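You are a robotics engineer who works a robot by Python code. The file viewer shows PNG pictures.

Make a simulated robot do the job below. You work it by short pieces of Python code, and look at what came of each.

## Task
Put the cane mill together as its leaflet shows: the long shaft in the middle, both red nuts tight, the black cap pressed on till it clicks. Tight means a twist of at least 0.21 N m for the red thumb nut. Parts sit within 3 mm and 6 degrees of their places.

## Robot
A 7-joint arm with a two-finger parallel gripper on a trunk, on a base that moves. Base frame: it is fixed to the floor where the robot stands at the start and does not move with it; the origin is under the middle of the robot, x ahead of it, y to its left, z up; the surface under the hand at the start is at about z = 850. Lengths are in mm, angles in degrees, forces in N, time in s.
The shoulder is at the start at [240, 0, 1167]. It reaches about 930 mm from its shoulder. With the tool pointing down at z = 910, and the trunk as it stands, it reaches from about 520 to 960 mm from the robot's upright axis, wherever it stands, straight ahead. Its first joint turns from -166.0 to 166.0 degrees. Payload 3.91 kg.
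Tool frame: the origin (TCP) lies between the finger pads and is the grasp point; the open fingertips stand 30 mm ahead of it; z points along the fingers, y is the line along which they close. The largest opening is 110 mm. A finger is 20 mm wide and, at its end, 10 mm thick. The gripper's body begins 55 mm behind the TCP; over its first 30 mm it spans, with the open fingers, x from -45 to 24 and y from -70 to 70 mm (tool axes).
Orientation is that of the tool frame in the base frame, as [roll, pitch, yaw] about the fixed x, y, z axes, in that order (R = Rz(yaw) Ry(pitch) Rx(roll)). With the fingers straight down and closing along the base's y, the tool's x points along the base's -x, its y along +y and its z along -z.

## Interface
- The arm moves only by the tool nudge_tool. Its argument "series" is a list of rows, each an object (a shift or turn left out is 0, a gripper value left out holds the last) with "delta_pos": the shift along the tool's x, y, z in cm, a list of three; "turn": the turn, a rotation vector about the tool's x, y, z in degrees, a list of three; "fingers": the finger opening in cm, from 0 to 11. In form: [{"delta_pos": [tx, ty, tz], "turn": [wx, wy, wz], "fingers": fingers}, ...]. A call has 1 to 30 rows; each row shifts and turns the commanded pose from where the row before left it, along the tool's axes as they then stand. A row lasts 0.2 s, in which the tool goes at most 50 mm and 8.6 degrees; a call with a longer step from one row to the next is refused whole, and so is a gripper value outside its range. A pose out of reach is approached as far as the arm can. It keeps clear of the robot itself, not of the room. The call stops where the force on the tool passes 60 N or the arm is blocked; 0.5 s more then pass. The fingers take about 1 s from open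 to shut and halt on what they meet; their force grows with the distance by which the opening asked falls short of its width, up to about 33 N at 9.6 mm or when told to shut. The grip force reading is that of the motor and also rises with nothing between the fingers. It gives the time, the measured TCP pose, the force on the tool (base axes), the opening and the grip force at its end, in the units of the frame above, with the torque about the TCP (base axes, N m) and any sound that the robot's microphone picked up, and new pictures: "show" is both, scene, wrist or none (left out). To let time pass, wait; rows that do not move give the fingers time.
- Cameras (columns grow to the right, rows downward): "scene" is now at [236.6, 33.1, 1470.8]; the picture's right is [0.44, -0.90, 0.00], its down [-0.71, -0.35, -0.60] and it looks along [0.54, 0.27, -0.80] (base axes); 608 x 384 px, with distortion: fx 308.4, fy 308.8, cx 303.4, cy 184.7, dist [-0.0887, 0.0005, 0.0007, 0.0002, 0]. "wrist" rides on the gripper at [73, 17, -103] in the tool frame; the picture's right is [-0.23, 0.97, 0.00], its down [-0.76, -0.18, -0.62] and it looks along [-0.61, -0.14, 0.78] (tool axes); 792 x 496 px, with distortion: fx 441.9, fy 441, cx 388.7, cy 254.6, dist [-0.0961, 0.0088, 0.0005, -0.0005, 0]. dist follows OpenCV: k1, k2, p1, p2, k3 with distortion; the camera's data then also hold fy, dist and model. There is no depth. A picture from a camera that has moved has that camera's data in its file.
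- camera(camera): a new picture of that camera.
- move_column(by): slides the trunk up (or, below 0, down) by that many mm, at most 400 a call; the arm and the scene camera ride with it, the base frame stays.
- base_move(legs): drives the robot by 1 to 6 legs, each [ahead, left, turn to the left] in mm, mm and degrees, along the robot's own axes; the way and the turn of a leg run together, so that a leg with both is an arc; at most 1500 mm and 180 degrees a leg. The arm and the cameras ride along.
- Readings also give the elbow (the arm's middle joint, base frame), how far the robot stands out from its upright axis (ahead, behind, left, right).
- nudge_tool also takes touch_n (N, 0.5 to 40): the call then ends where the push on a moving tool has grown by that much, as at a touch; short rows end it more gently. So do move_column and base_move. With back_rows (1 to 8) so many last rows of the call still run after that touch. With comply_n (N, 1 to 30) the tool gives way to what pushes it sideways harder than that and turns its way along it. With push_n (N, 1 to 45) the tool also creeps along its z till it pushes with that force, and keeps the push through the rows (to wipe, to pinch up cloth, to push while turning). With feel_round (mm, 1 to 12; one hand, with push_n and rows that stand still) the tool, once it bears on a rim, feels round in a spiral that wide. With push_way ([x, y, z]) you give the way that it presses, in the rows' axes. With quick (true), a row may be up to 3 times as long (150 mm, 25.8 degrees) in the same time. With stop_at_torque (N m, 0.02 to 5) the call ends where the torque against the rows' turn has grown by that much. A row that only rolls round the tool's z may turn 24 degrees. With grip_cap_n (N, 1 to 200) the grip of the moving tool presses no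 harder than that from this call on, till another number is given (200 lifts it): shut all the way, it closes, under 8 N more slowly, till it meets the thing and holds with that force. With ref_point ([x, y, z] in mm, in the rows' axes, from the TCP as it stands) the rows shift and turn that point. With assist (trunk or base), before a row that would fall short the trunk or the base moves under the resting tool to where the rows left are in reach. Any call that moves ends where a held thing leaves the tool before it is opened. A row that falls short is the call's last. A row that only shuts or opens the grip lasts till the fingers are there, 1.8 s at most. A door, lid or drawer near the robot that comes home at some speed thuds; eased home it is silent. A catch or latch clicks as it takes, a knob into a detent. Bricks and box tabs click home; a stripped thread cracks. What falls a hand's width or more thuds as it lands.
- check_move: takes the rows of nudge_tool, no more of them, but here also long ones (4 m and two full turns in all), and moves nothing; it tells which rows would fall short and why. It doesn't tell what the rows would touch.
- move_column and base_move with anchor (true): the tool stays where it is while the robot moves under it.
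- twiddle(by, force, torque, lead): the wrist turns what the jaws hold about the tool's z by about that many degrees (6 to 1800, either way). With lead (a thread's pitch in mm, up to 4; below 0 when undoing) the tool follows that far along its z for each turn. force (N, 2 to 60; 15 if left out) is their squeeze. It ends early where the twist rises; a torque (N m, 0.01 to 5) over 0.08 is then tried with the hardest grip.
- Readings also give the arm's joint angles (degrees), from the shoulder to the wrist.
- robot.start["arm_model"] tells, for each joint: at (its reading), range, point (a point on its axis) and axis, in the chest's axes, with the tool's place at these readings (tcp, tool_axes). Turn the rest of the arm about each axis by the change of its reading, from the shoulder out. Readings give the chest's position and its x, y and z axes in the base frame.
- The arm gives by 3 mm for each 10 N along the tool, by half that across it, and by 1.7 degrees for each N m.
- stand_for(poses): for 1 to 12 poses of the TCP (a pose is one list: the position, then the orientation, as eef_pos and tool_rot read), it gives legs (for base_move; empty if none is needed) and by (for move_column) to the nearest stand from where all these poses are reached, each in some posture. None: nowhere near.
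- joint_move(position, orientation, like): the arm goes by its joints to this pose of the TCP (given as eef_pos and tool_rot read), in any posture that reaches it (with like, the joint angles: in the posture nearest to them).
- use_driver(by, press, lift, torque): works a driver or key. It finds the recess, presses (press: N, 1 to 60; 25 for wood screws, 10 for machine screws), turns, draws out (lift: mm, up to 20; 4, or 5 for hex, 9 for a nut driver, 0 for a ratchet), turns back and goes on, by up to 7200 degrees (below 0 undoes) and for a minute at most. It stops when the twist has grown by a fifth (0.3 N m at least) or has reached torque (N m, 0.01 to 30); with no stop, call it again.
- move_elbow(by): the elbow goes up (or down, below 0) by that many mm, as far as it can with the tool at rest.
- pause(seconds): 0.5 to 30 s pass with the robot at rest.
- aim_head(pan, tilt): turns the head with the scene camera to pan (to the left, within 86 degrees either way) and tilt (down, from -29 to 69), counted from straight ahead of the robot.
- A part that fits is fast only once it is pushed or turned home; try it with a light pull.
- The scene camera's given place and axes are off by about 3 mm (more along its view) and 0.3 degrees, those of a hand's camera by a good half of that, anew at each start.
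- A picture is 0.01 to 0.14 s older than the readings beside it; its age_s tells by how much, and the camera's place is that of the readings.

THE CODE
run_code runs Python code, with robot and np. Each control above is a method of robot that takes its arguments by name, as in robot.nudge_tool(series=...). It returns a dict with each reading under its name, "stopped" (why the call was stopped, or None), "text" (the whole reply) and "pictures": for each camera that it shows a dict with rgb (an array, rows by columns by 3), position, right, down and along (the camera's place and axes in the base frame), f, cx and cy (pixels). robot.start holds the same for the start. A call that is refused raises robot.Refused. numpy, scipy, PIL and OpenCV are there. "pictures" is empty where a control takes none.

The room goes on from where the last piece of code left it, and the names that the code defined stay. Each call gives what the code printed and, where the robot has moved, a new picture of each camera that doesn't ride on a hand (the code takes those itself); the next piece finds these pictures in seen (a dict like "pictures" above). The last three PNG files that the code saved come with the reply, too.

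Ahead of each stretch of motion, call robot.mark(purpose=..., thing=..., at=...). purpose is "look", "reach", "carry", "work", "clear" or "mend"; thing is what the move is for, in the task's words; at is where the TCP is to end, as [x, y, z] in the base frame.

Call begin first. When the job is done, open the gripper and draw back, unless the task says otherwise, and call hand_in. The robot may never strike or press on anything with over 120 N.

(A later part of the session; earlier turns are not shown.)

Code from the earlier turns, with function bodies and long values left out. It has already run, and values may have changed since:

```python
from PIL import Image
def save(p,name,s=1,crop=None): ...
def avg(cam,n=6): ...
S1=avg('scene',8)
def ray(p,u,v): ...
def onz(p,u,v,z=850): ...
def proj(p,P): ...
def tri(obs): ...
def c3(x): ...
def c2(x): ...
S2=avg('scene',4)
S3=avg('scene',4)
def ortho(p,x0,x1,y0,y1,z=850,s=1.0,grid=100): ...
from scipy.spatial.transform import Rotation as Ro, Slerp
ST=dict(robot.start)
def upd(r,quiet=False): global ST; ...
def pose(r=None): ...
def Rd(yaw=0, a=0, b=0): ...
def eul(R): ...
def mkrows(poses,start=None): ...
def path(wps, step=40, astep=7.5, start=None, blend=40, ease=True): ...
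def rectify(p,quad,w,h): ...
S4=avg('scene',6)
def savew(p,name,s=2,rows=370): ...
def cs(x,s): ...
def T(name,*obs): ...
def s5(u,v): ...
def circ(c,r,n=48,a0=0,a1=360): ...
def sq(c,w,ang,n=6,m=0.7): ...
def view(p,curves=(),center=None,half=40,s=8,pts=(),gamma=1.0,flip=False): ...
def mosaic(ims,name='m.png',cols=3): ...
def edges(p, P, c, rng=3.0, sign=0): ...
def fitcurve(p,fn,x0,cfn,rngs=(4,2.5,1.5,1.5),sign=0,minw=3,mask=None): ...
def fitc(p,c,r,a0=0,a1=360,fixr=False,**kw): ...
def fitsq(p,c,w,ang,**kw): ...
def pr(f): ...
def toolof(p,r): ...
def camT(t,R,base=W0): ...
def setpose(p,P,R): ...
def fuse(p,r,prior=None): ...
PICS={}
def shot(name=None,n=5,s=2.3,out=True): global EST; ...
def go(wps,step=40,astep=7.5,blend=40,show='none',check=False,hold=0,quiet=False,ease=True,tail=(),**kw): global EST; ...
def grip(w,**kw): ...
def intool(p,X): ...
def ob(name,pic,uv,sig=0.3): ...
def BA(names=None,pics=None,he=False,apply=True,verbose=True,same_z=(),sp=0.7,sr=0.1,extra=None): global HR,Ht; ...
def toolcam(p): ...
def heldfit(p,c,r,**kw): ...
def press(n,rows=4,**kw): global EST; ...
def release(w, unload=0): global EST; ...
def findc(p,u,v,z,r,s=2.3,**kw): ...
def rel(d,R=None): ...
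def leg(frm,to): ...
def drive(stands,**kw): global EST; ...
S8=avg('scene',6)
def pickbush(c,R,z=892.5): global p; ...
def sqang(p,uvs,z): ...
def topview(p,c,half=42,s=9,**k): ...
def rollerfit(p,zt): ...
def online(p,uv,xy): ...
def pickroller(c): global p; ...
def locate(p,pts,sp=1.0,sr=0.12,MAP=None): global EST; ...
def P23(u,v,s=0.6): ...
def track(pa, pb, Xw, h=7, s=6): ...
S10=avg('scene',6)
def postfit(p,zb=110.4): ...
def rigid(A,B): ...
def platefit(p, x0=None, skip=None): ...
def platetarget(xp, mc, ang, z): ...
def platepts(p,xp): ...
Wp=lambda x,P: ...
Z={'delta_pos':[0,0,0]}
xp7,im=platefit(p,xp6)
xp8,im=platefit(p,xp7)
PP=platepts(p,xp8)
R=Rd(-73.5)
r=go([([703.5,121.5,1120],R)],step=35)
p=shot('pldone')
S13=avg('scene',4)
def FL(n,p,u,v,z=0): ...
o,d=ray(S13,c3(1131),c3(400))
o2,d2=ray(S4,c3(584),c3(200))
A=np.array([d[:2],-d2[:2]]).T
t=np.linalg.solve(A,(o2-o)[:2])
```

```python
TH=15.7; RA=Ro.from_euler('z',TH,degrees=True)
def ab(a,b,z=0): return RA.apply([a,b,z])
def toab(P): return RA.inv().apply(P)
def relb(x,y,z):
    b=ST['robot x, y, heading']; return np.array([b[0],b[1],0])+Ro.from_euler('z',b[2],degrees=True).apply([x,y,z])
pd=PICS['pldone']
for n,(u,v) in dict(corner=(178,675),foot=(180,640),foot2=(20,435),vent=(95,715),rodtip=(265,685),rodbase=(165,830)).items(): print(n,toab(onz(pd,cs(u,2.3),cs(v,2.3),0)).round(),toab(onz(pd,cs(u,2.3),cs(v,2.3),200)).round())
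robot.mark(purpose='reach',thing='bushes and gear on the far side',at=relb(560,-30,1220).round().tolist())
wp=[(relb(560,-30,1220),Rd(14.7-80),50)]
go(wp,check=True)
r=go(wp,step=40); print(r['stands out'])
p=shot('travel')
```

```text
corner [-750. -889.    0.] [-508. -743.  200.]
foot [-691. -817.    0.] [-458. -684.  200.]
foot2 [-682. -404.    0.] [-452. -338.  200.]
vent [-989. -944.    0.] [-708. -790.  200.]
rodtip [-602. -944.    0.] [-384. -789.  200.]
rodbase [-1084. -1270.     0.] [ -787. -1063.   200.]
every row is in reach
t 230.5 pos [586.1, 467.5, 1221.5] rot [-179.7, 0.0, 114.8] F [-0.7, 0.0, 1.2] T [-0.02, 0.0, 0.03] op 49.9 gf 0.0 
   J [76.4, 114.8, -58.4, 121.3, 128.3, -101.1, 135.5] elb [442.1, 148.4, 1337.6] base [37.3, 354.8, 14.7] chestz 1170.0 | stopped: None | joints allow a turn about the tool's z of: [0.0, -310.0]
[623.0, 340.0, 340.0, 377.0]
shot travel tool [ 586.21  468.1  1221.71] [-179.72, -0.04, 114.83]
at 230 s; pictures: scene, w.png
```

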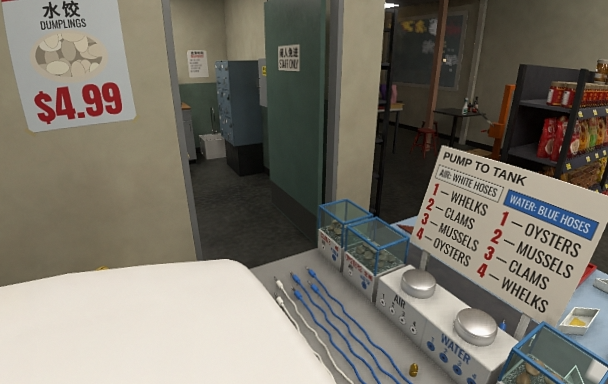

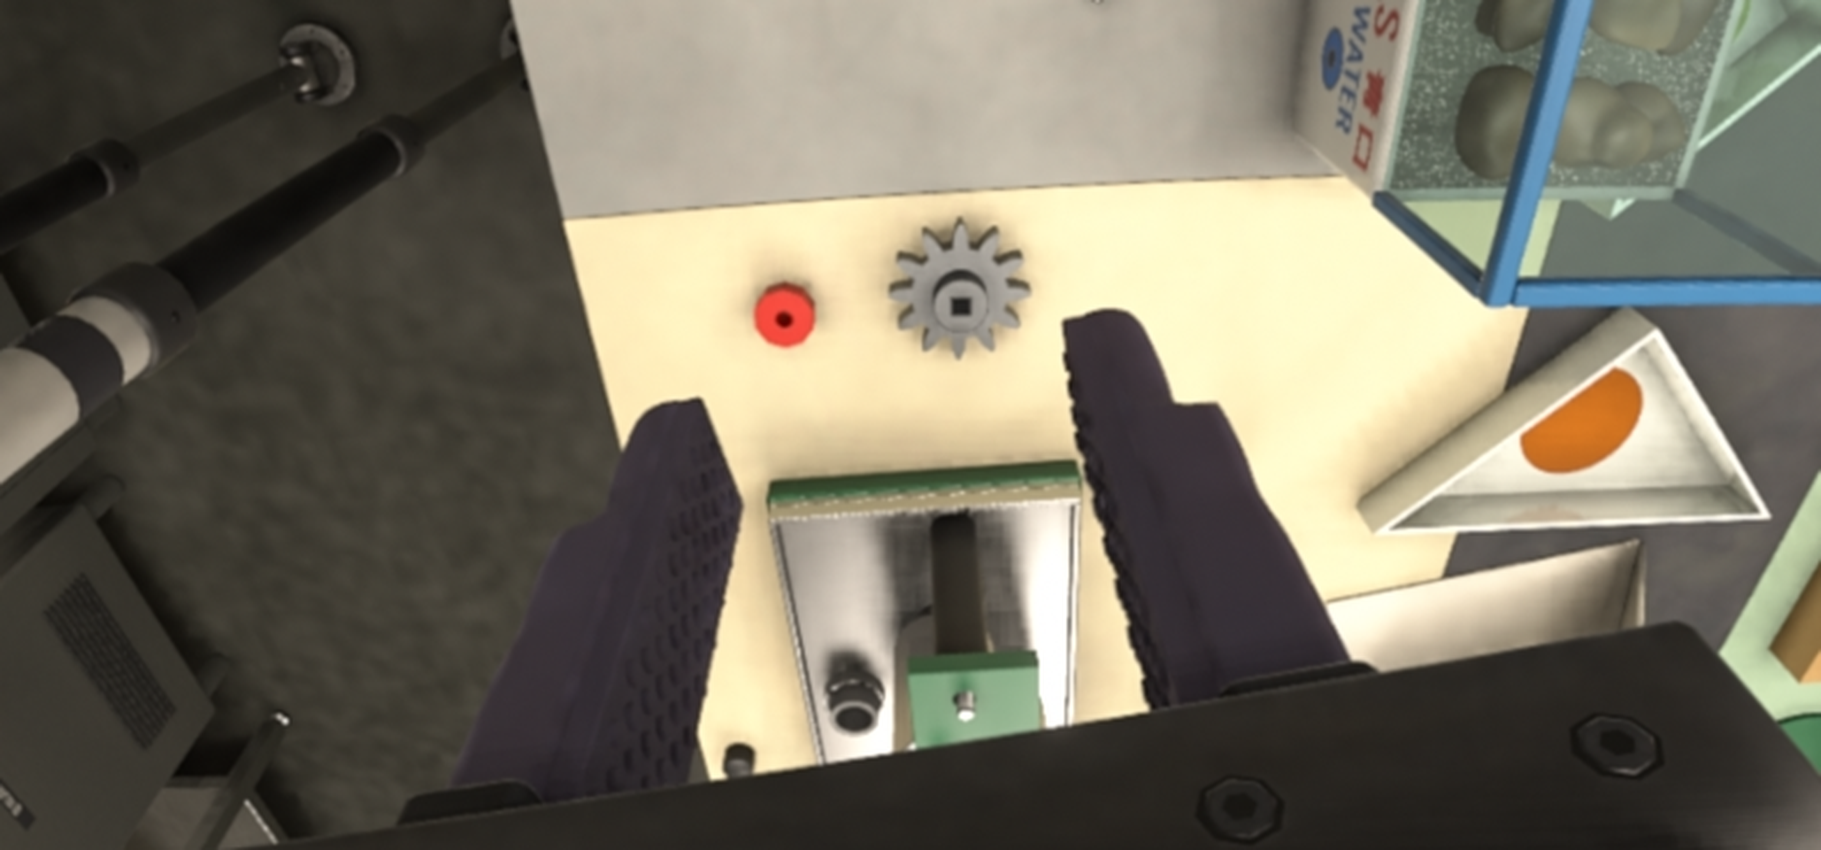

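```python
b=ST['robot x, y, heading']; print('robot ab',toab([b[0],b[1],0]).round())
for n,(u,v) in dict(foot1=(317,65),foot2=(522,35),boxfoot=(110,495),boxfoot2=(215,670),corner=(215,710)).items(): print(n,toab(onz(p,cs(u,2.3),cs(v,2.3),0)).round())
print(toab(T('rodtip',(p,280,718,2.3),(pd,265,685,2.3))).round(),toab(T('corner',(p,215,710,2.3),(pd,178,675,2.3))).round())
for z in (200,400,600,800,900): print(z,toab(onz(p,cs(130,2.3),cs(320,2.3),z)).round(),toab(onz(p,cs(0,2.3),cs(420,2.3),z)).round())
im=(255*(p['rgb']/255.)**0.5).astype(np.uint8); Image.fromarray(im[:400,:300]).resize((1200,1600),Image.LANCZOS).save('m.png')
```

```text
robot ab [132. 331.   0.]
foot1 [-37. 182.   0.]
foot2 [231. 186.   0.]
boxfoot [-664. -410.    0.]
boxfoot2 [-672. -806.    0.]
corner [-728. -911.    0.]
rodtip [ -332.2 -1081.3   -11.4] [[-0.2, 0.2], [0.2, -0.3]]
corner [-368.8 -938.7  113.5] [[-0.4, 0.5], [0.5, -0.6]]
[-612. -951.  -11.] [-609. -804.  114.]
200 [-286.  -45.  200.] [-559. -161.  200.]
400 [-111.   28.  400.] [-336.  -68.  400.]
600 [ 64. 101. 600.] [-112.   26.  600.]
800 [239. 174. 800.] [112. 120. 800.]
900 [327. 210. 900.] [224. 167. 900.]
at 230 s; pictures: m.png
```

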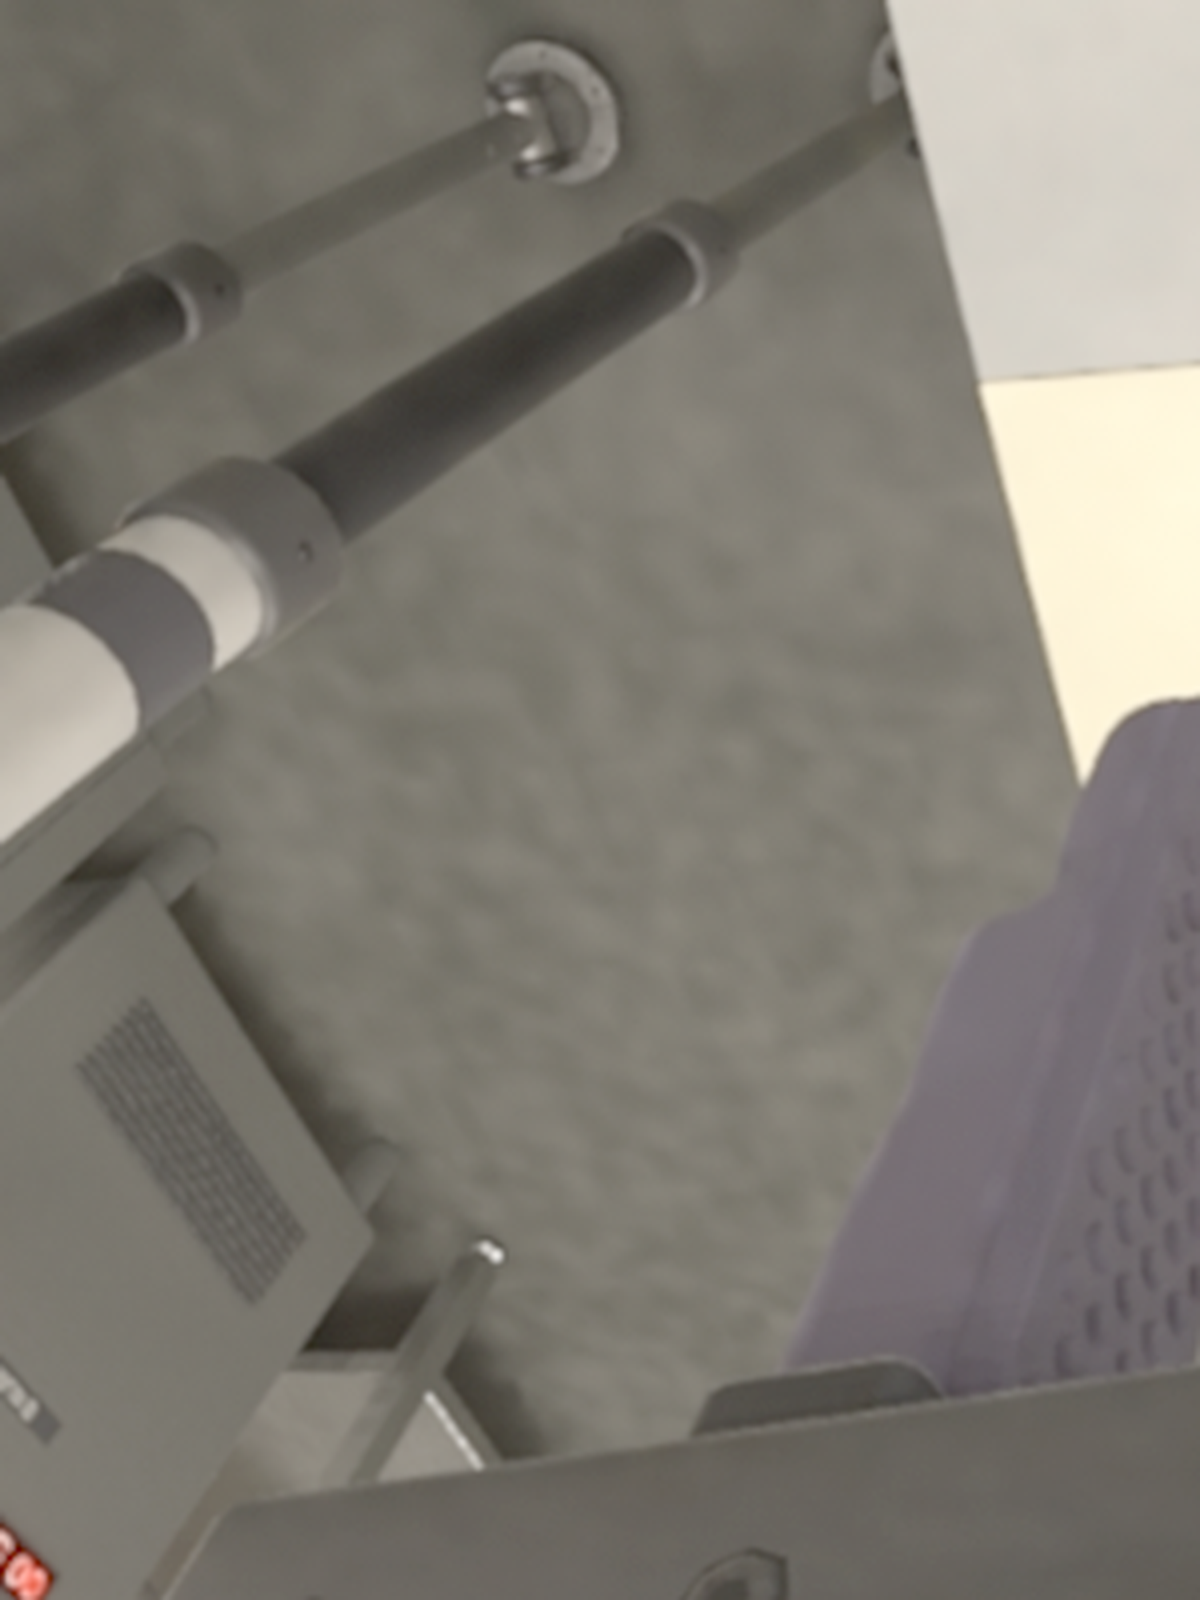

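```python
def dab(stands,**kw):
    return drive([[*ab(a,b)[:2],h+TH] for a,b,h in stands],**kw)
robot.aim_head(pan=12,tilt=40)
r=dab([(120,520,65)])
S14=avg('scene',3); save(S14,'s.png',3)
```

```text
legs [[95.0, 176.0, 66.0]]
t 236.1 pos [93.4, 1081.5, 1223.0] rot [180.0, -0.3, -179.1] F [0.1, -0.1, -0.8] T [-0.02, 0.04, 0.0] op 49.9 gf 0.0 
   J [74.8, 112.0, -57.3, 121.3, 126.8, -103.3, 137.3] elb [333.3, 829.8, 1321.9] base [-27.9, 533.7, 80.6] chestz 1169.3 | stopped: None | 
stands out [623.0, 340.0, 340.0, 379.0]
at 236 s; pictures: scene, s.png
```

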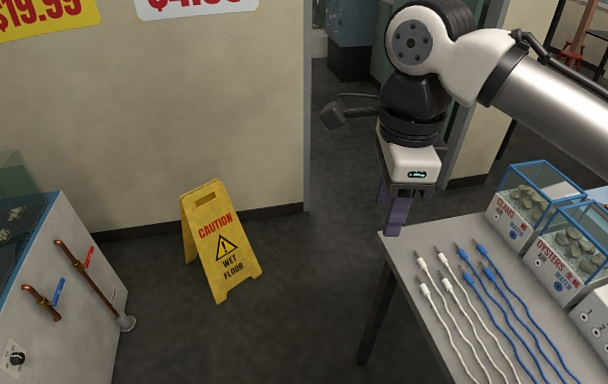

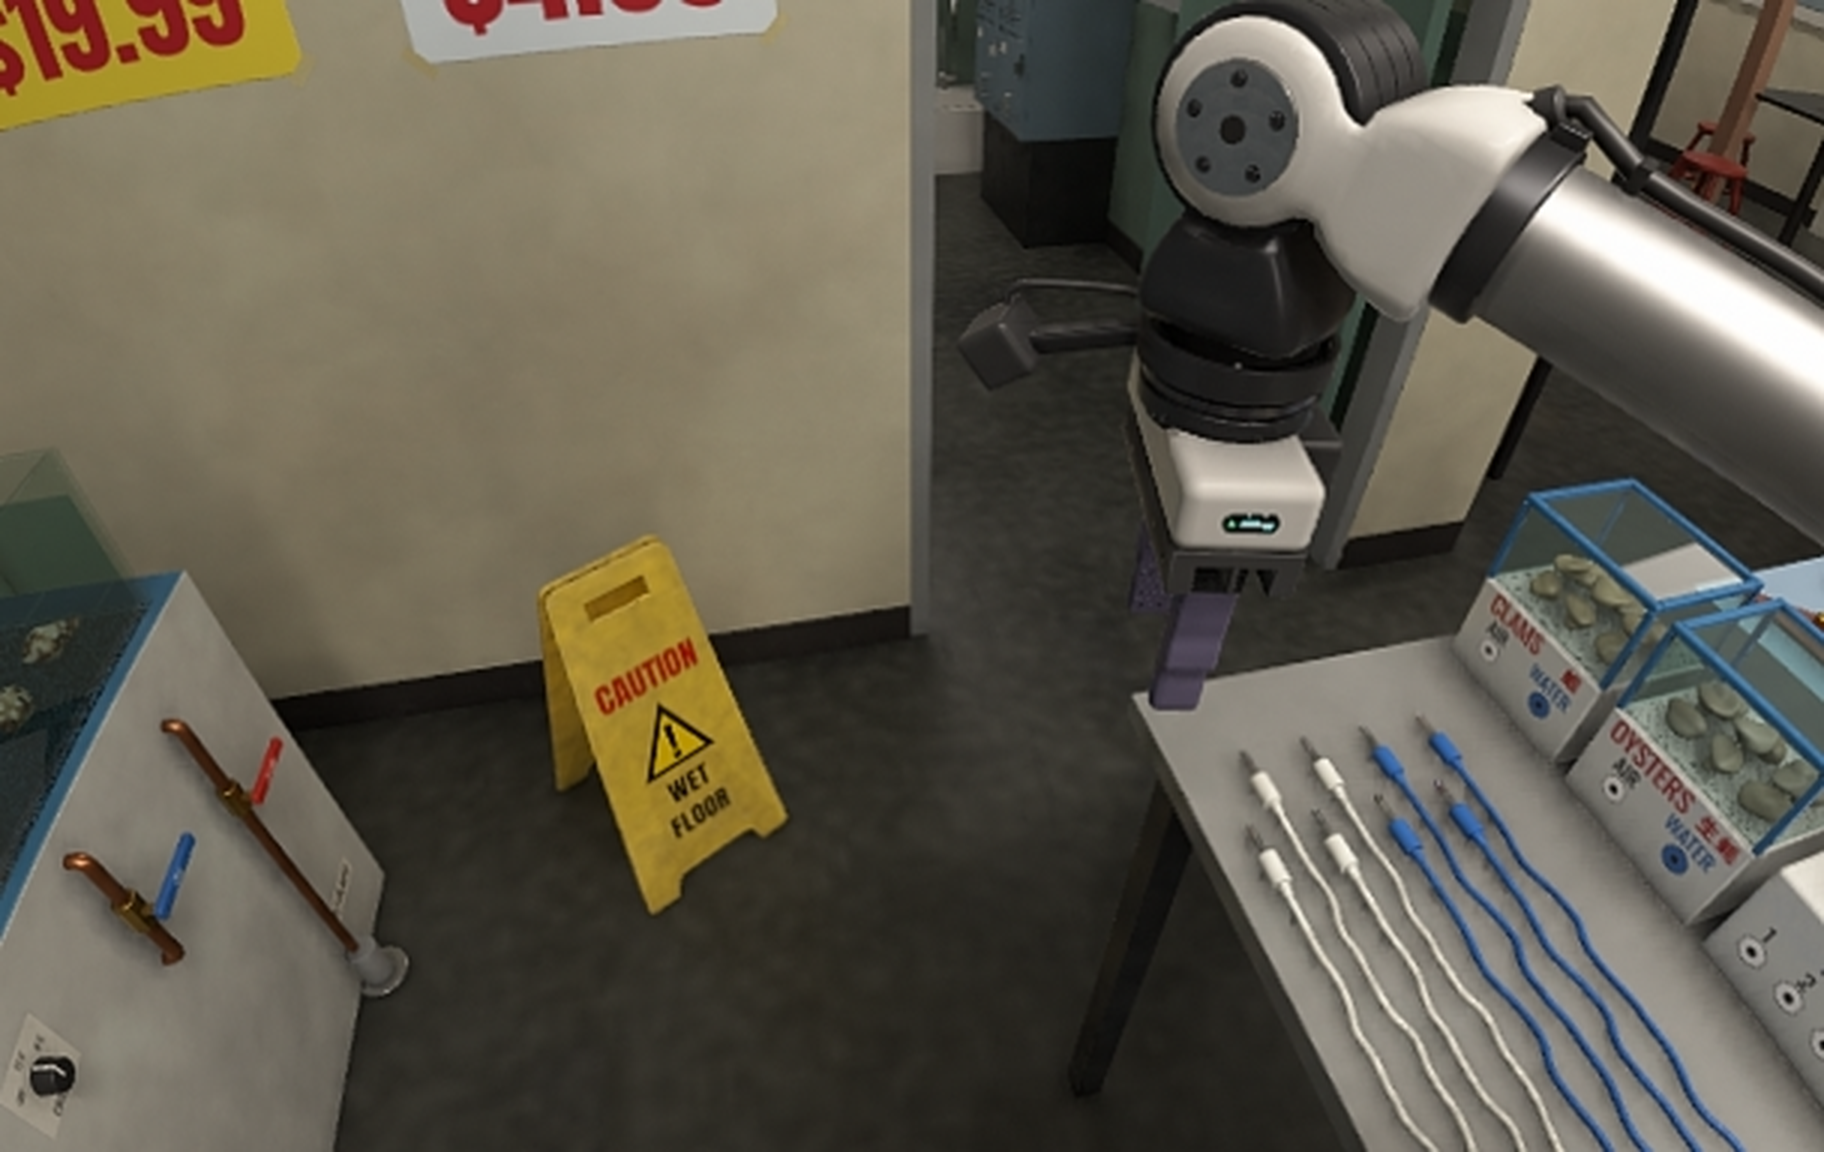

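```python
def FA(n,p,u,v,z=0): q=toab(onz(p,c3(u),c3(v),z)); print(n,q.round()); return q
s1=FA('sign front right',S14,788,818); s2=FA('sign front left',S14,654,913); s3=FA('sign back left',S14,560,792); print('back right',(s1+s3-s2).round())
tc=FA('table corner',S14,1133,694,850); FA('table leg',S14,1087,1096); FA('table leg',S14,1070,1090)
FA('wall/frame L',S14,926,634); FA('wall',S14,300,730); FA('frame R',S14,1322,570); FA('wall end',S14,1452,550); FA('rack foot',S14,1497,478)
FA('tank cab corner',S14,385,876); FA('pipe',S14,408,970); FA('cab',S14,335,1150)
print(np.linalg.norm((s1-tc)[:2]))
```

```text
sign front right [ 208. 1795.    0.]
sign front left [ -47. 1650.    0.]
sign back left [-223. 1949.    0.]
back right [  32. 2094.    0.]
table corner [ 535. 1264.  850.]
table leg [ 581. 1197.    0.]
table leg [ 559. 1211.    0.]
wall/frame L [ 578. 2216.    0.]
wall [-792. 2225.    0.]
frame R [1601. 2209.    0.]
wall end [1992. 2201.    0.]
rack foot [2354. 2456.    0.]
tank cab corner [-538. 1821.    0.]
pipe [-466. 1624.    0.]
cab [-540. 1343.    0.]
623.5830586253026
at 236 s; pictures: none, as the robot has not moved
```

```python
r=robot.camera(camera="scene")
print(r['text'][:1500])
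import inspect
print(list(PICS.keys()))
print(ST['text'])
from PIL import Image
Image.fromarray(r['pictures']['scene']['rgb']).resize((1824,1152),Image.LANCZOS).save('s.png')
```

```text
taken
['b1pre', 'b1over', 'W0', 'W3', 'W4', 'b1in', 'b2over', 'b2pre', 'b2over2', 'b2sock', 'b2low', 'b2in', 'b3over', 'pre', 'b3pre', 'b3sock', 'b3low', 'b3in', 'stover', 'stpre', 'stsock', 'stlow', 'stin', 'r1over', 'r1pre', 'r1up', 'r1sock', 'r1low', 'r1in', 'r2over', 'rpre', 'r2sock', 'r2low', 'r2in', 'r3over', 'r3sock', 'r3low', 'r3in', 'left1', 'p1over', 'p1pre', 'p1rod', 'p1low', 'p1low2', 'p1in', 'p2over', 'p2pre', 'p2rod', 'p2low', 'p2in', 'plover', 'plmid', 'plpre', 'plup', 'plmill', 'pl1', 'pl2', 'pl3', 'pl4', 'pl5', 'pl6', 'pldone', 'travel']
clock: 236.1
eef_pos: [93.4, 1081.5, 1223.0]
tool_rot: [180.0, -0.3, -179.1]
wrist_force: [0.1, -0.1, -0.8]
ft_torque: [-0.02, 0.04, 0.0]
opening: 49.9
grip_force: 0.0
joint angles: [74.8, 112.0, -57.3, 121.3, 126.8, -103.3, 137.3]
elbow: [333.3, 829.8, 1321.9]
trunk travel left (down, up): [-685.0, -2.0]
robot x, y, heading: [-27.9, 533.7, 80.6]
stands out: [623.0, 340.0, 340.0, 379.0]
chest position: [-5.9, 668.8, 1169.3]
chest axes: [[0.1628, 0.9867, 0.0], [-0.9867, 0.1628, 0.0003], [0.0003, 0.0, 1.0]]
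head pan, tilt: [12.1, 39.9]
at 236 s; pictures: s.png
```

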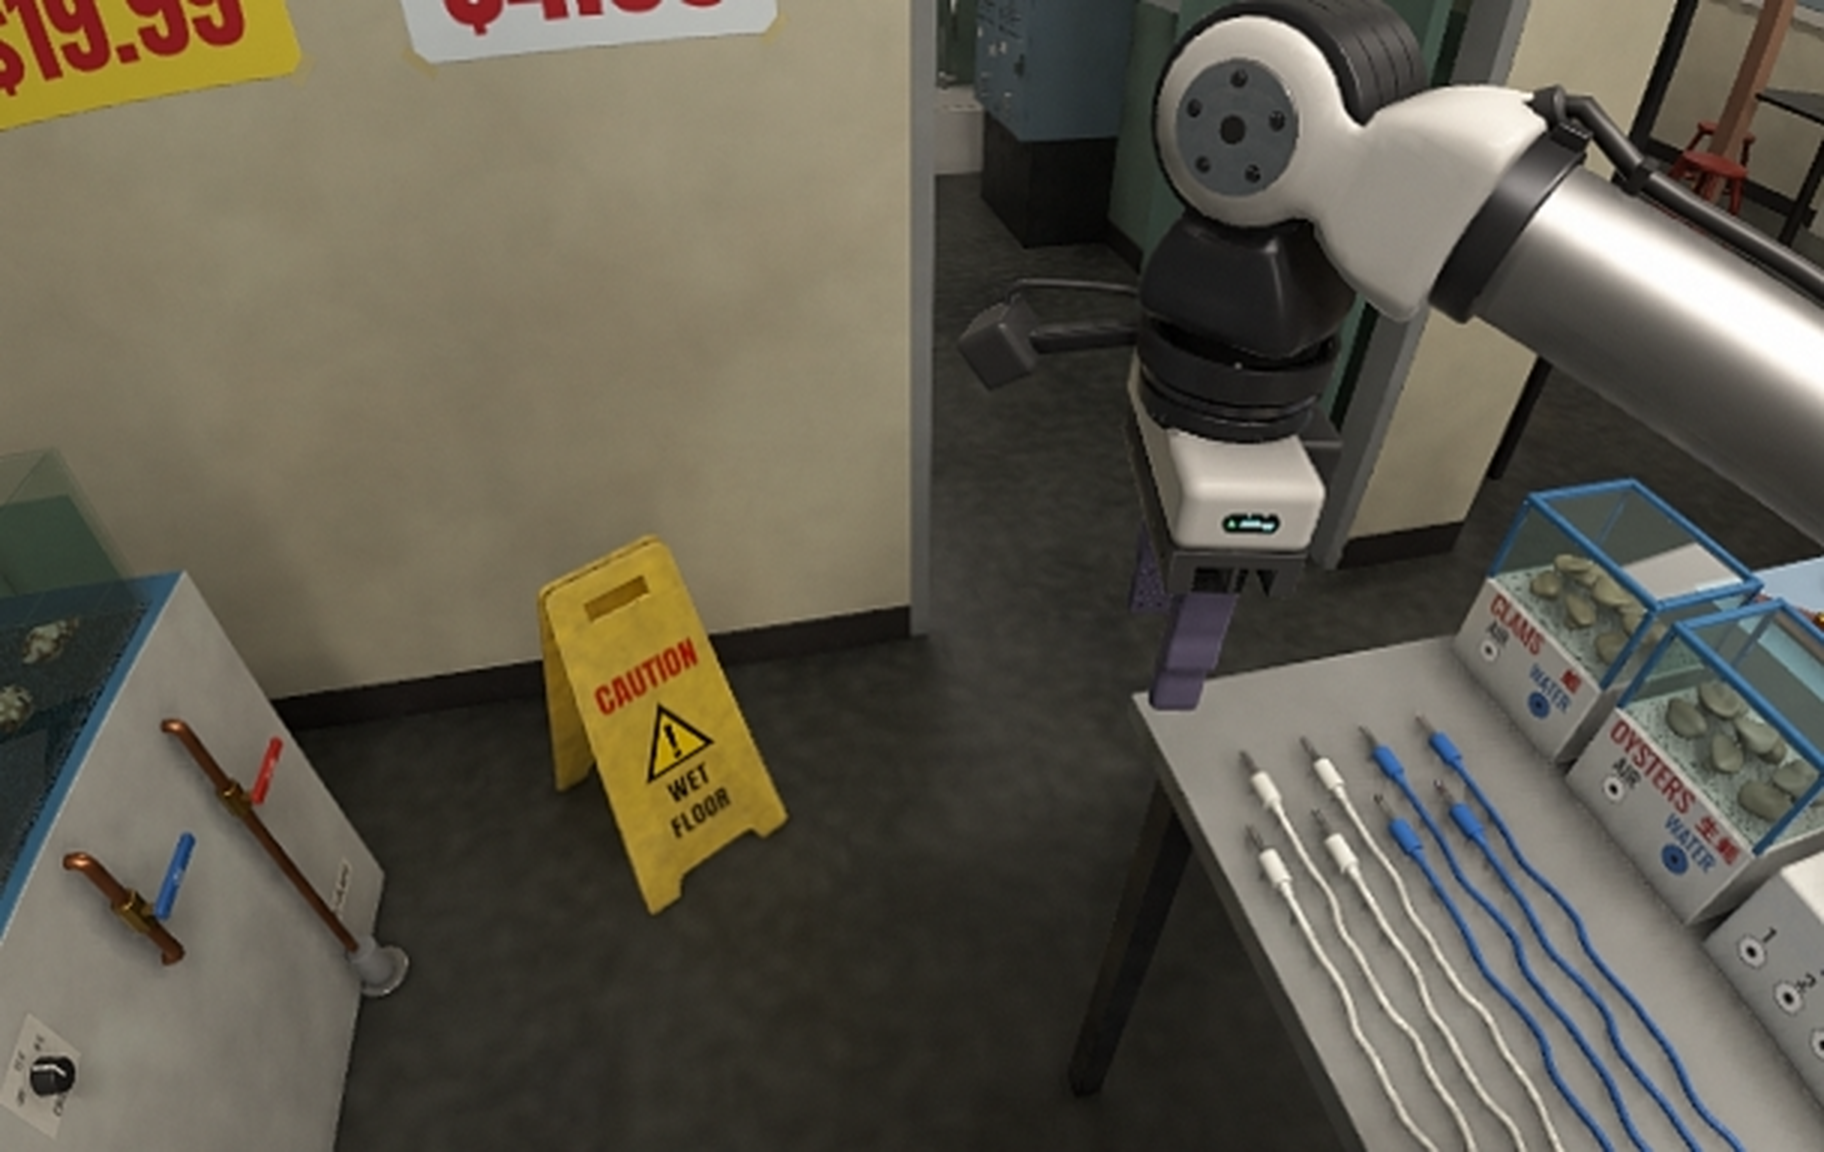

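```python
for k,v in list(globals().items()):
    if isinstance(v,dict) and 'rgb' in v and v['rgb'].shape[0]==384:
        al=np.array(v['along'])
        print(k, toab(v['position']).round(), 'dir rel', round(np.degrees(np.arctan2(al[1],al[0]))-TH), 'tilt', round(-np.degrees(np.arcsin(al[2]))))
print(TH)
```

```text
S0 [ 237.  -32. 1471.] dir rel 11 tilt 53
S1 [ 253.  -63. 1507.] dir rel -11 tilt 28
S2 [ 233.   11. 1501.] dir rel 39 tilt 32
S3 [ 232.  -95. 1486.] dir rel -36 tilt 42
S4 [2.380e+02 1.000e+00 1.494e+03] dir rel 32 tilt 36
S5 [2.380e+02 1.000e+00 1.494e+03] dir rel 32 tilt 36
S6 [2.380e+02 1.000e+00 1.494e+03] dir rel 32 tilt 36
S7 [2.380e+02 1.000e+00 1.497e+03] dir rel 32 tilt 36
S8 [ 373. -341. 1465.] dir rel -16 tilt 60
S9 [ 373. -342. 1465.] dir rel -16 tilt 60
S10 [ 370.  362. 1480.] dir rel 24 tilt 48
S11 [ 371.  361. 1480.] dir rel 24 tilt 48
S12 [ 371.  361. 1480.] dir rel 24 tilt 48
S13 [ 344.  410. 1519.] dir rel 61 tilt 22
S14 [ 208.  756. 1491.] dir rel 77 tilt 40
15.7
at 236 s; pictures: none, as the robot has not moved
```

```python
save(S3,'a.png',3); save(S1,'b.png',3); save(S2,'c.png',3)
```

```text
at 236 s; pictures: a.png, b.png, c.png
```

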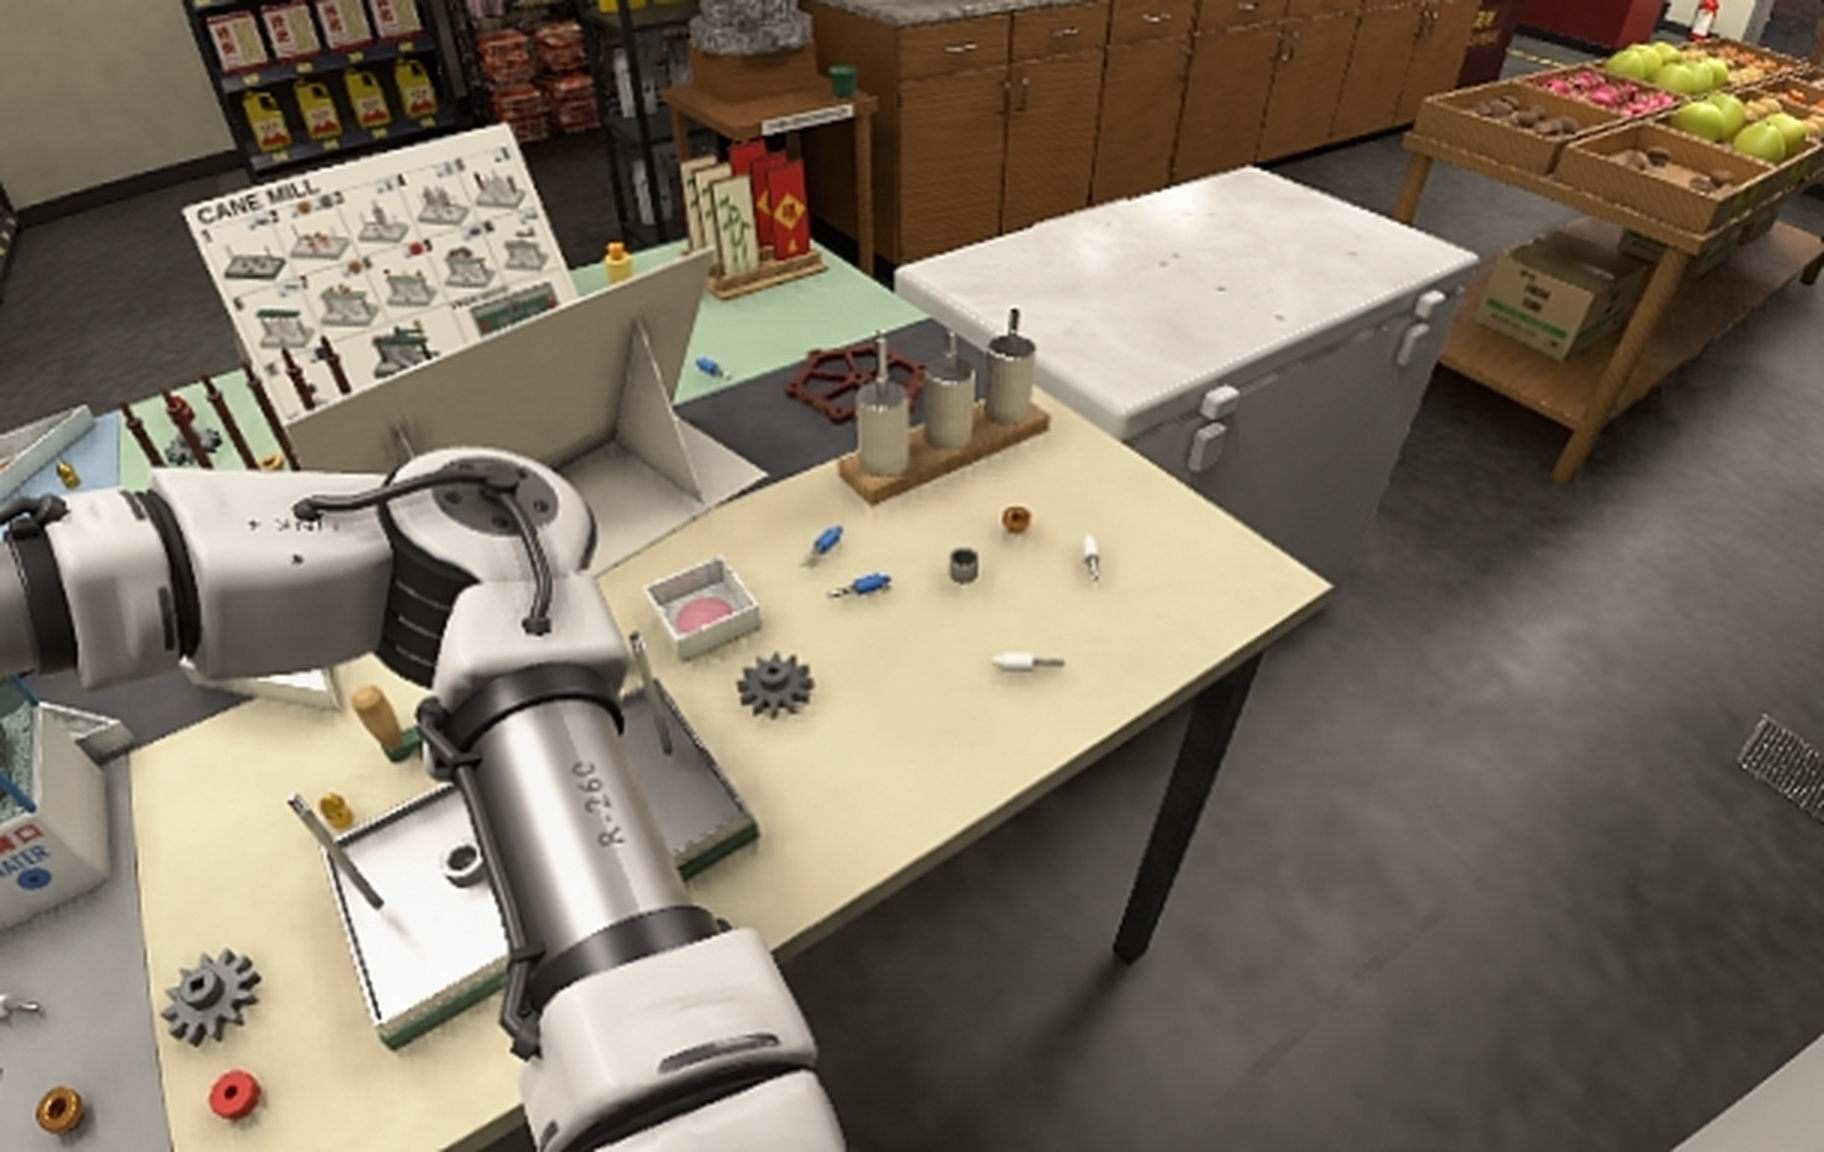

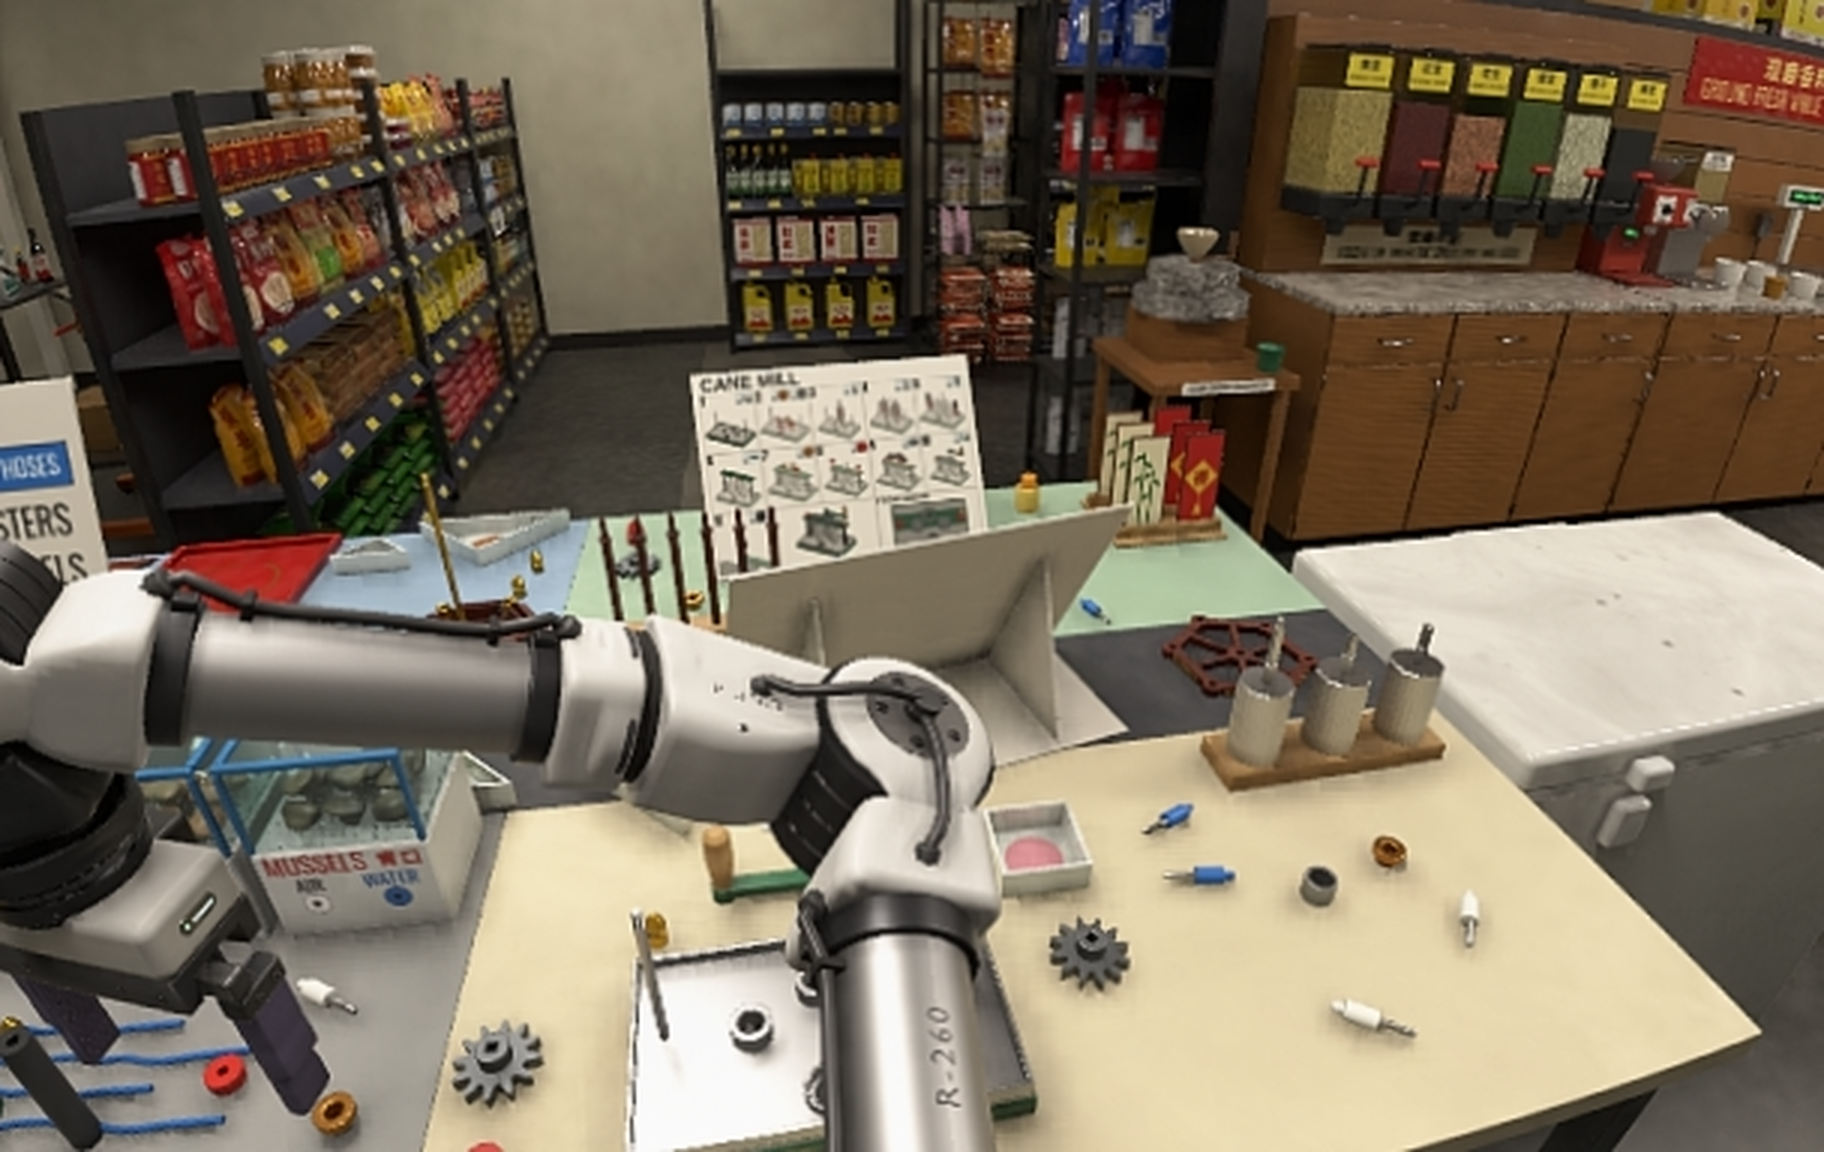

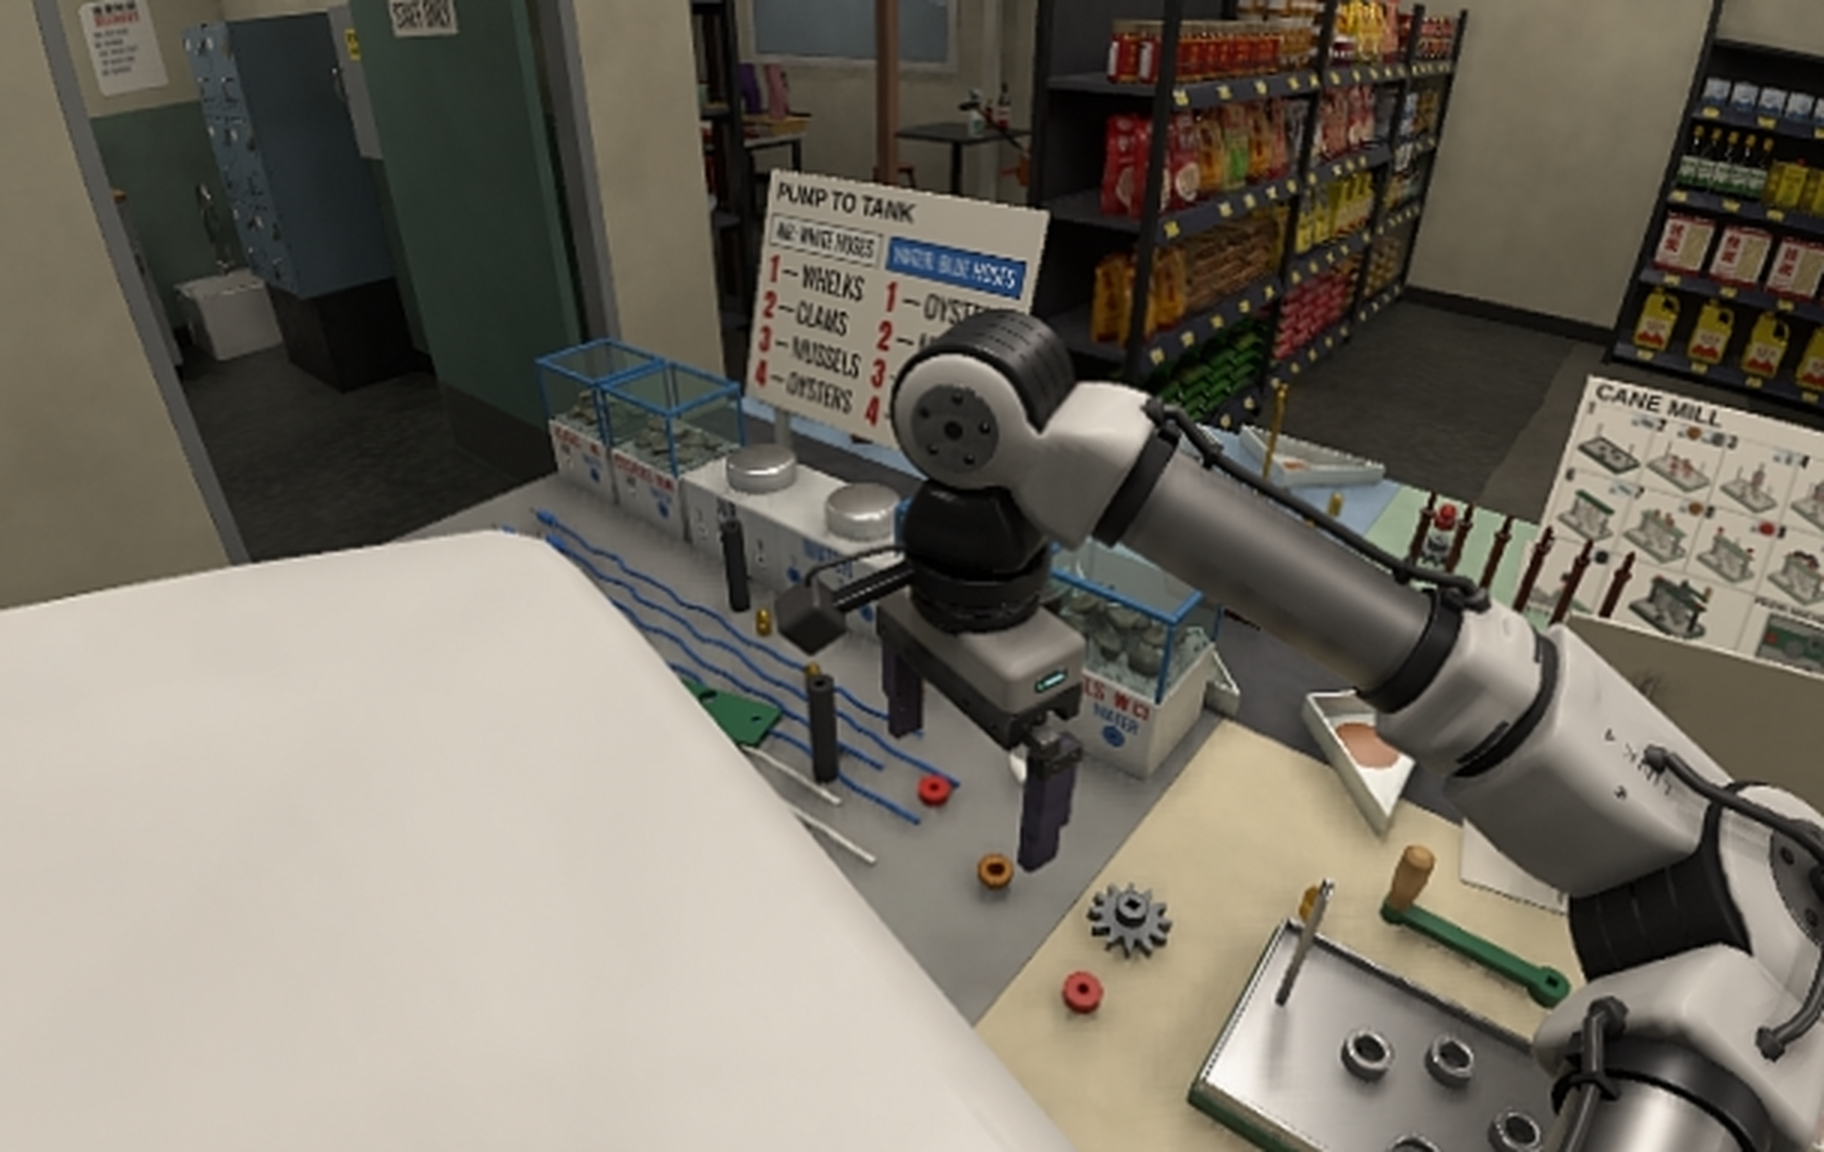

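```python
robot.mark(purpose="reach",thing="bushes and gear on the far side",at=[float(x) for x in ab(1506,112,1000)])
r=upd(robot.aim_head(pan=-68,tilt=33))
t0=ST['clock']
r=dab([(105,250,32),(105,-20,0),(105,-850,0)])
print(ST['clock']-t0, toab([*ST['robot x, y, heading'][:2],0]))
S15=avg('scene',4); save(S15,'s.png',3)
```

```text
t 238.1 pos [94.3, 1082.5, 1221.1] rot [180.0, -0.3, -179.1] F [-0.6, 0.3, -0.1] T [0.03, 0.0, -0.02] op 49.9 gf 0.1 
   J [74.8, 112.0, -57.3, 121.3, 126.8, -103.3, 137.3] elb [332.7, 831.4, 1321.9] base [-28.1, 533.8, 80.7] chestz 1169.3 | stopped: None | 
legs [[-214.0, -173.0, -33.0], [-75.0, -263.0, -32.0], [-0.0, -830.0, 0.0]]
t 248.7 pos [887.2, -683.8, 1221.9] rot [-180.0, -0.3, 115.4] F [-1.2, -1.5, -0.3] T [0.01, 0.01, 0.01] op 49.9 gf 0.0 
   J [74.8, 112.0, -57.3, 121.3, 126.8, -103.3, 137.3] elb [755.0, -1005.7, 1322.6] base [336.0, -798.7, 15.3] chestz 1170.9 | stopped: None | 
stands out [623.0, 340.0, 340.0, 380.0]
10.599999999999994 [ 107.3358506  -859.82364772    0.        ]
at 249 s; pictures: scene, s.png
```

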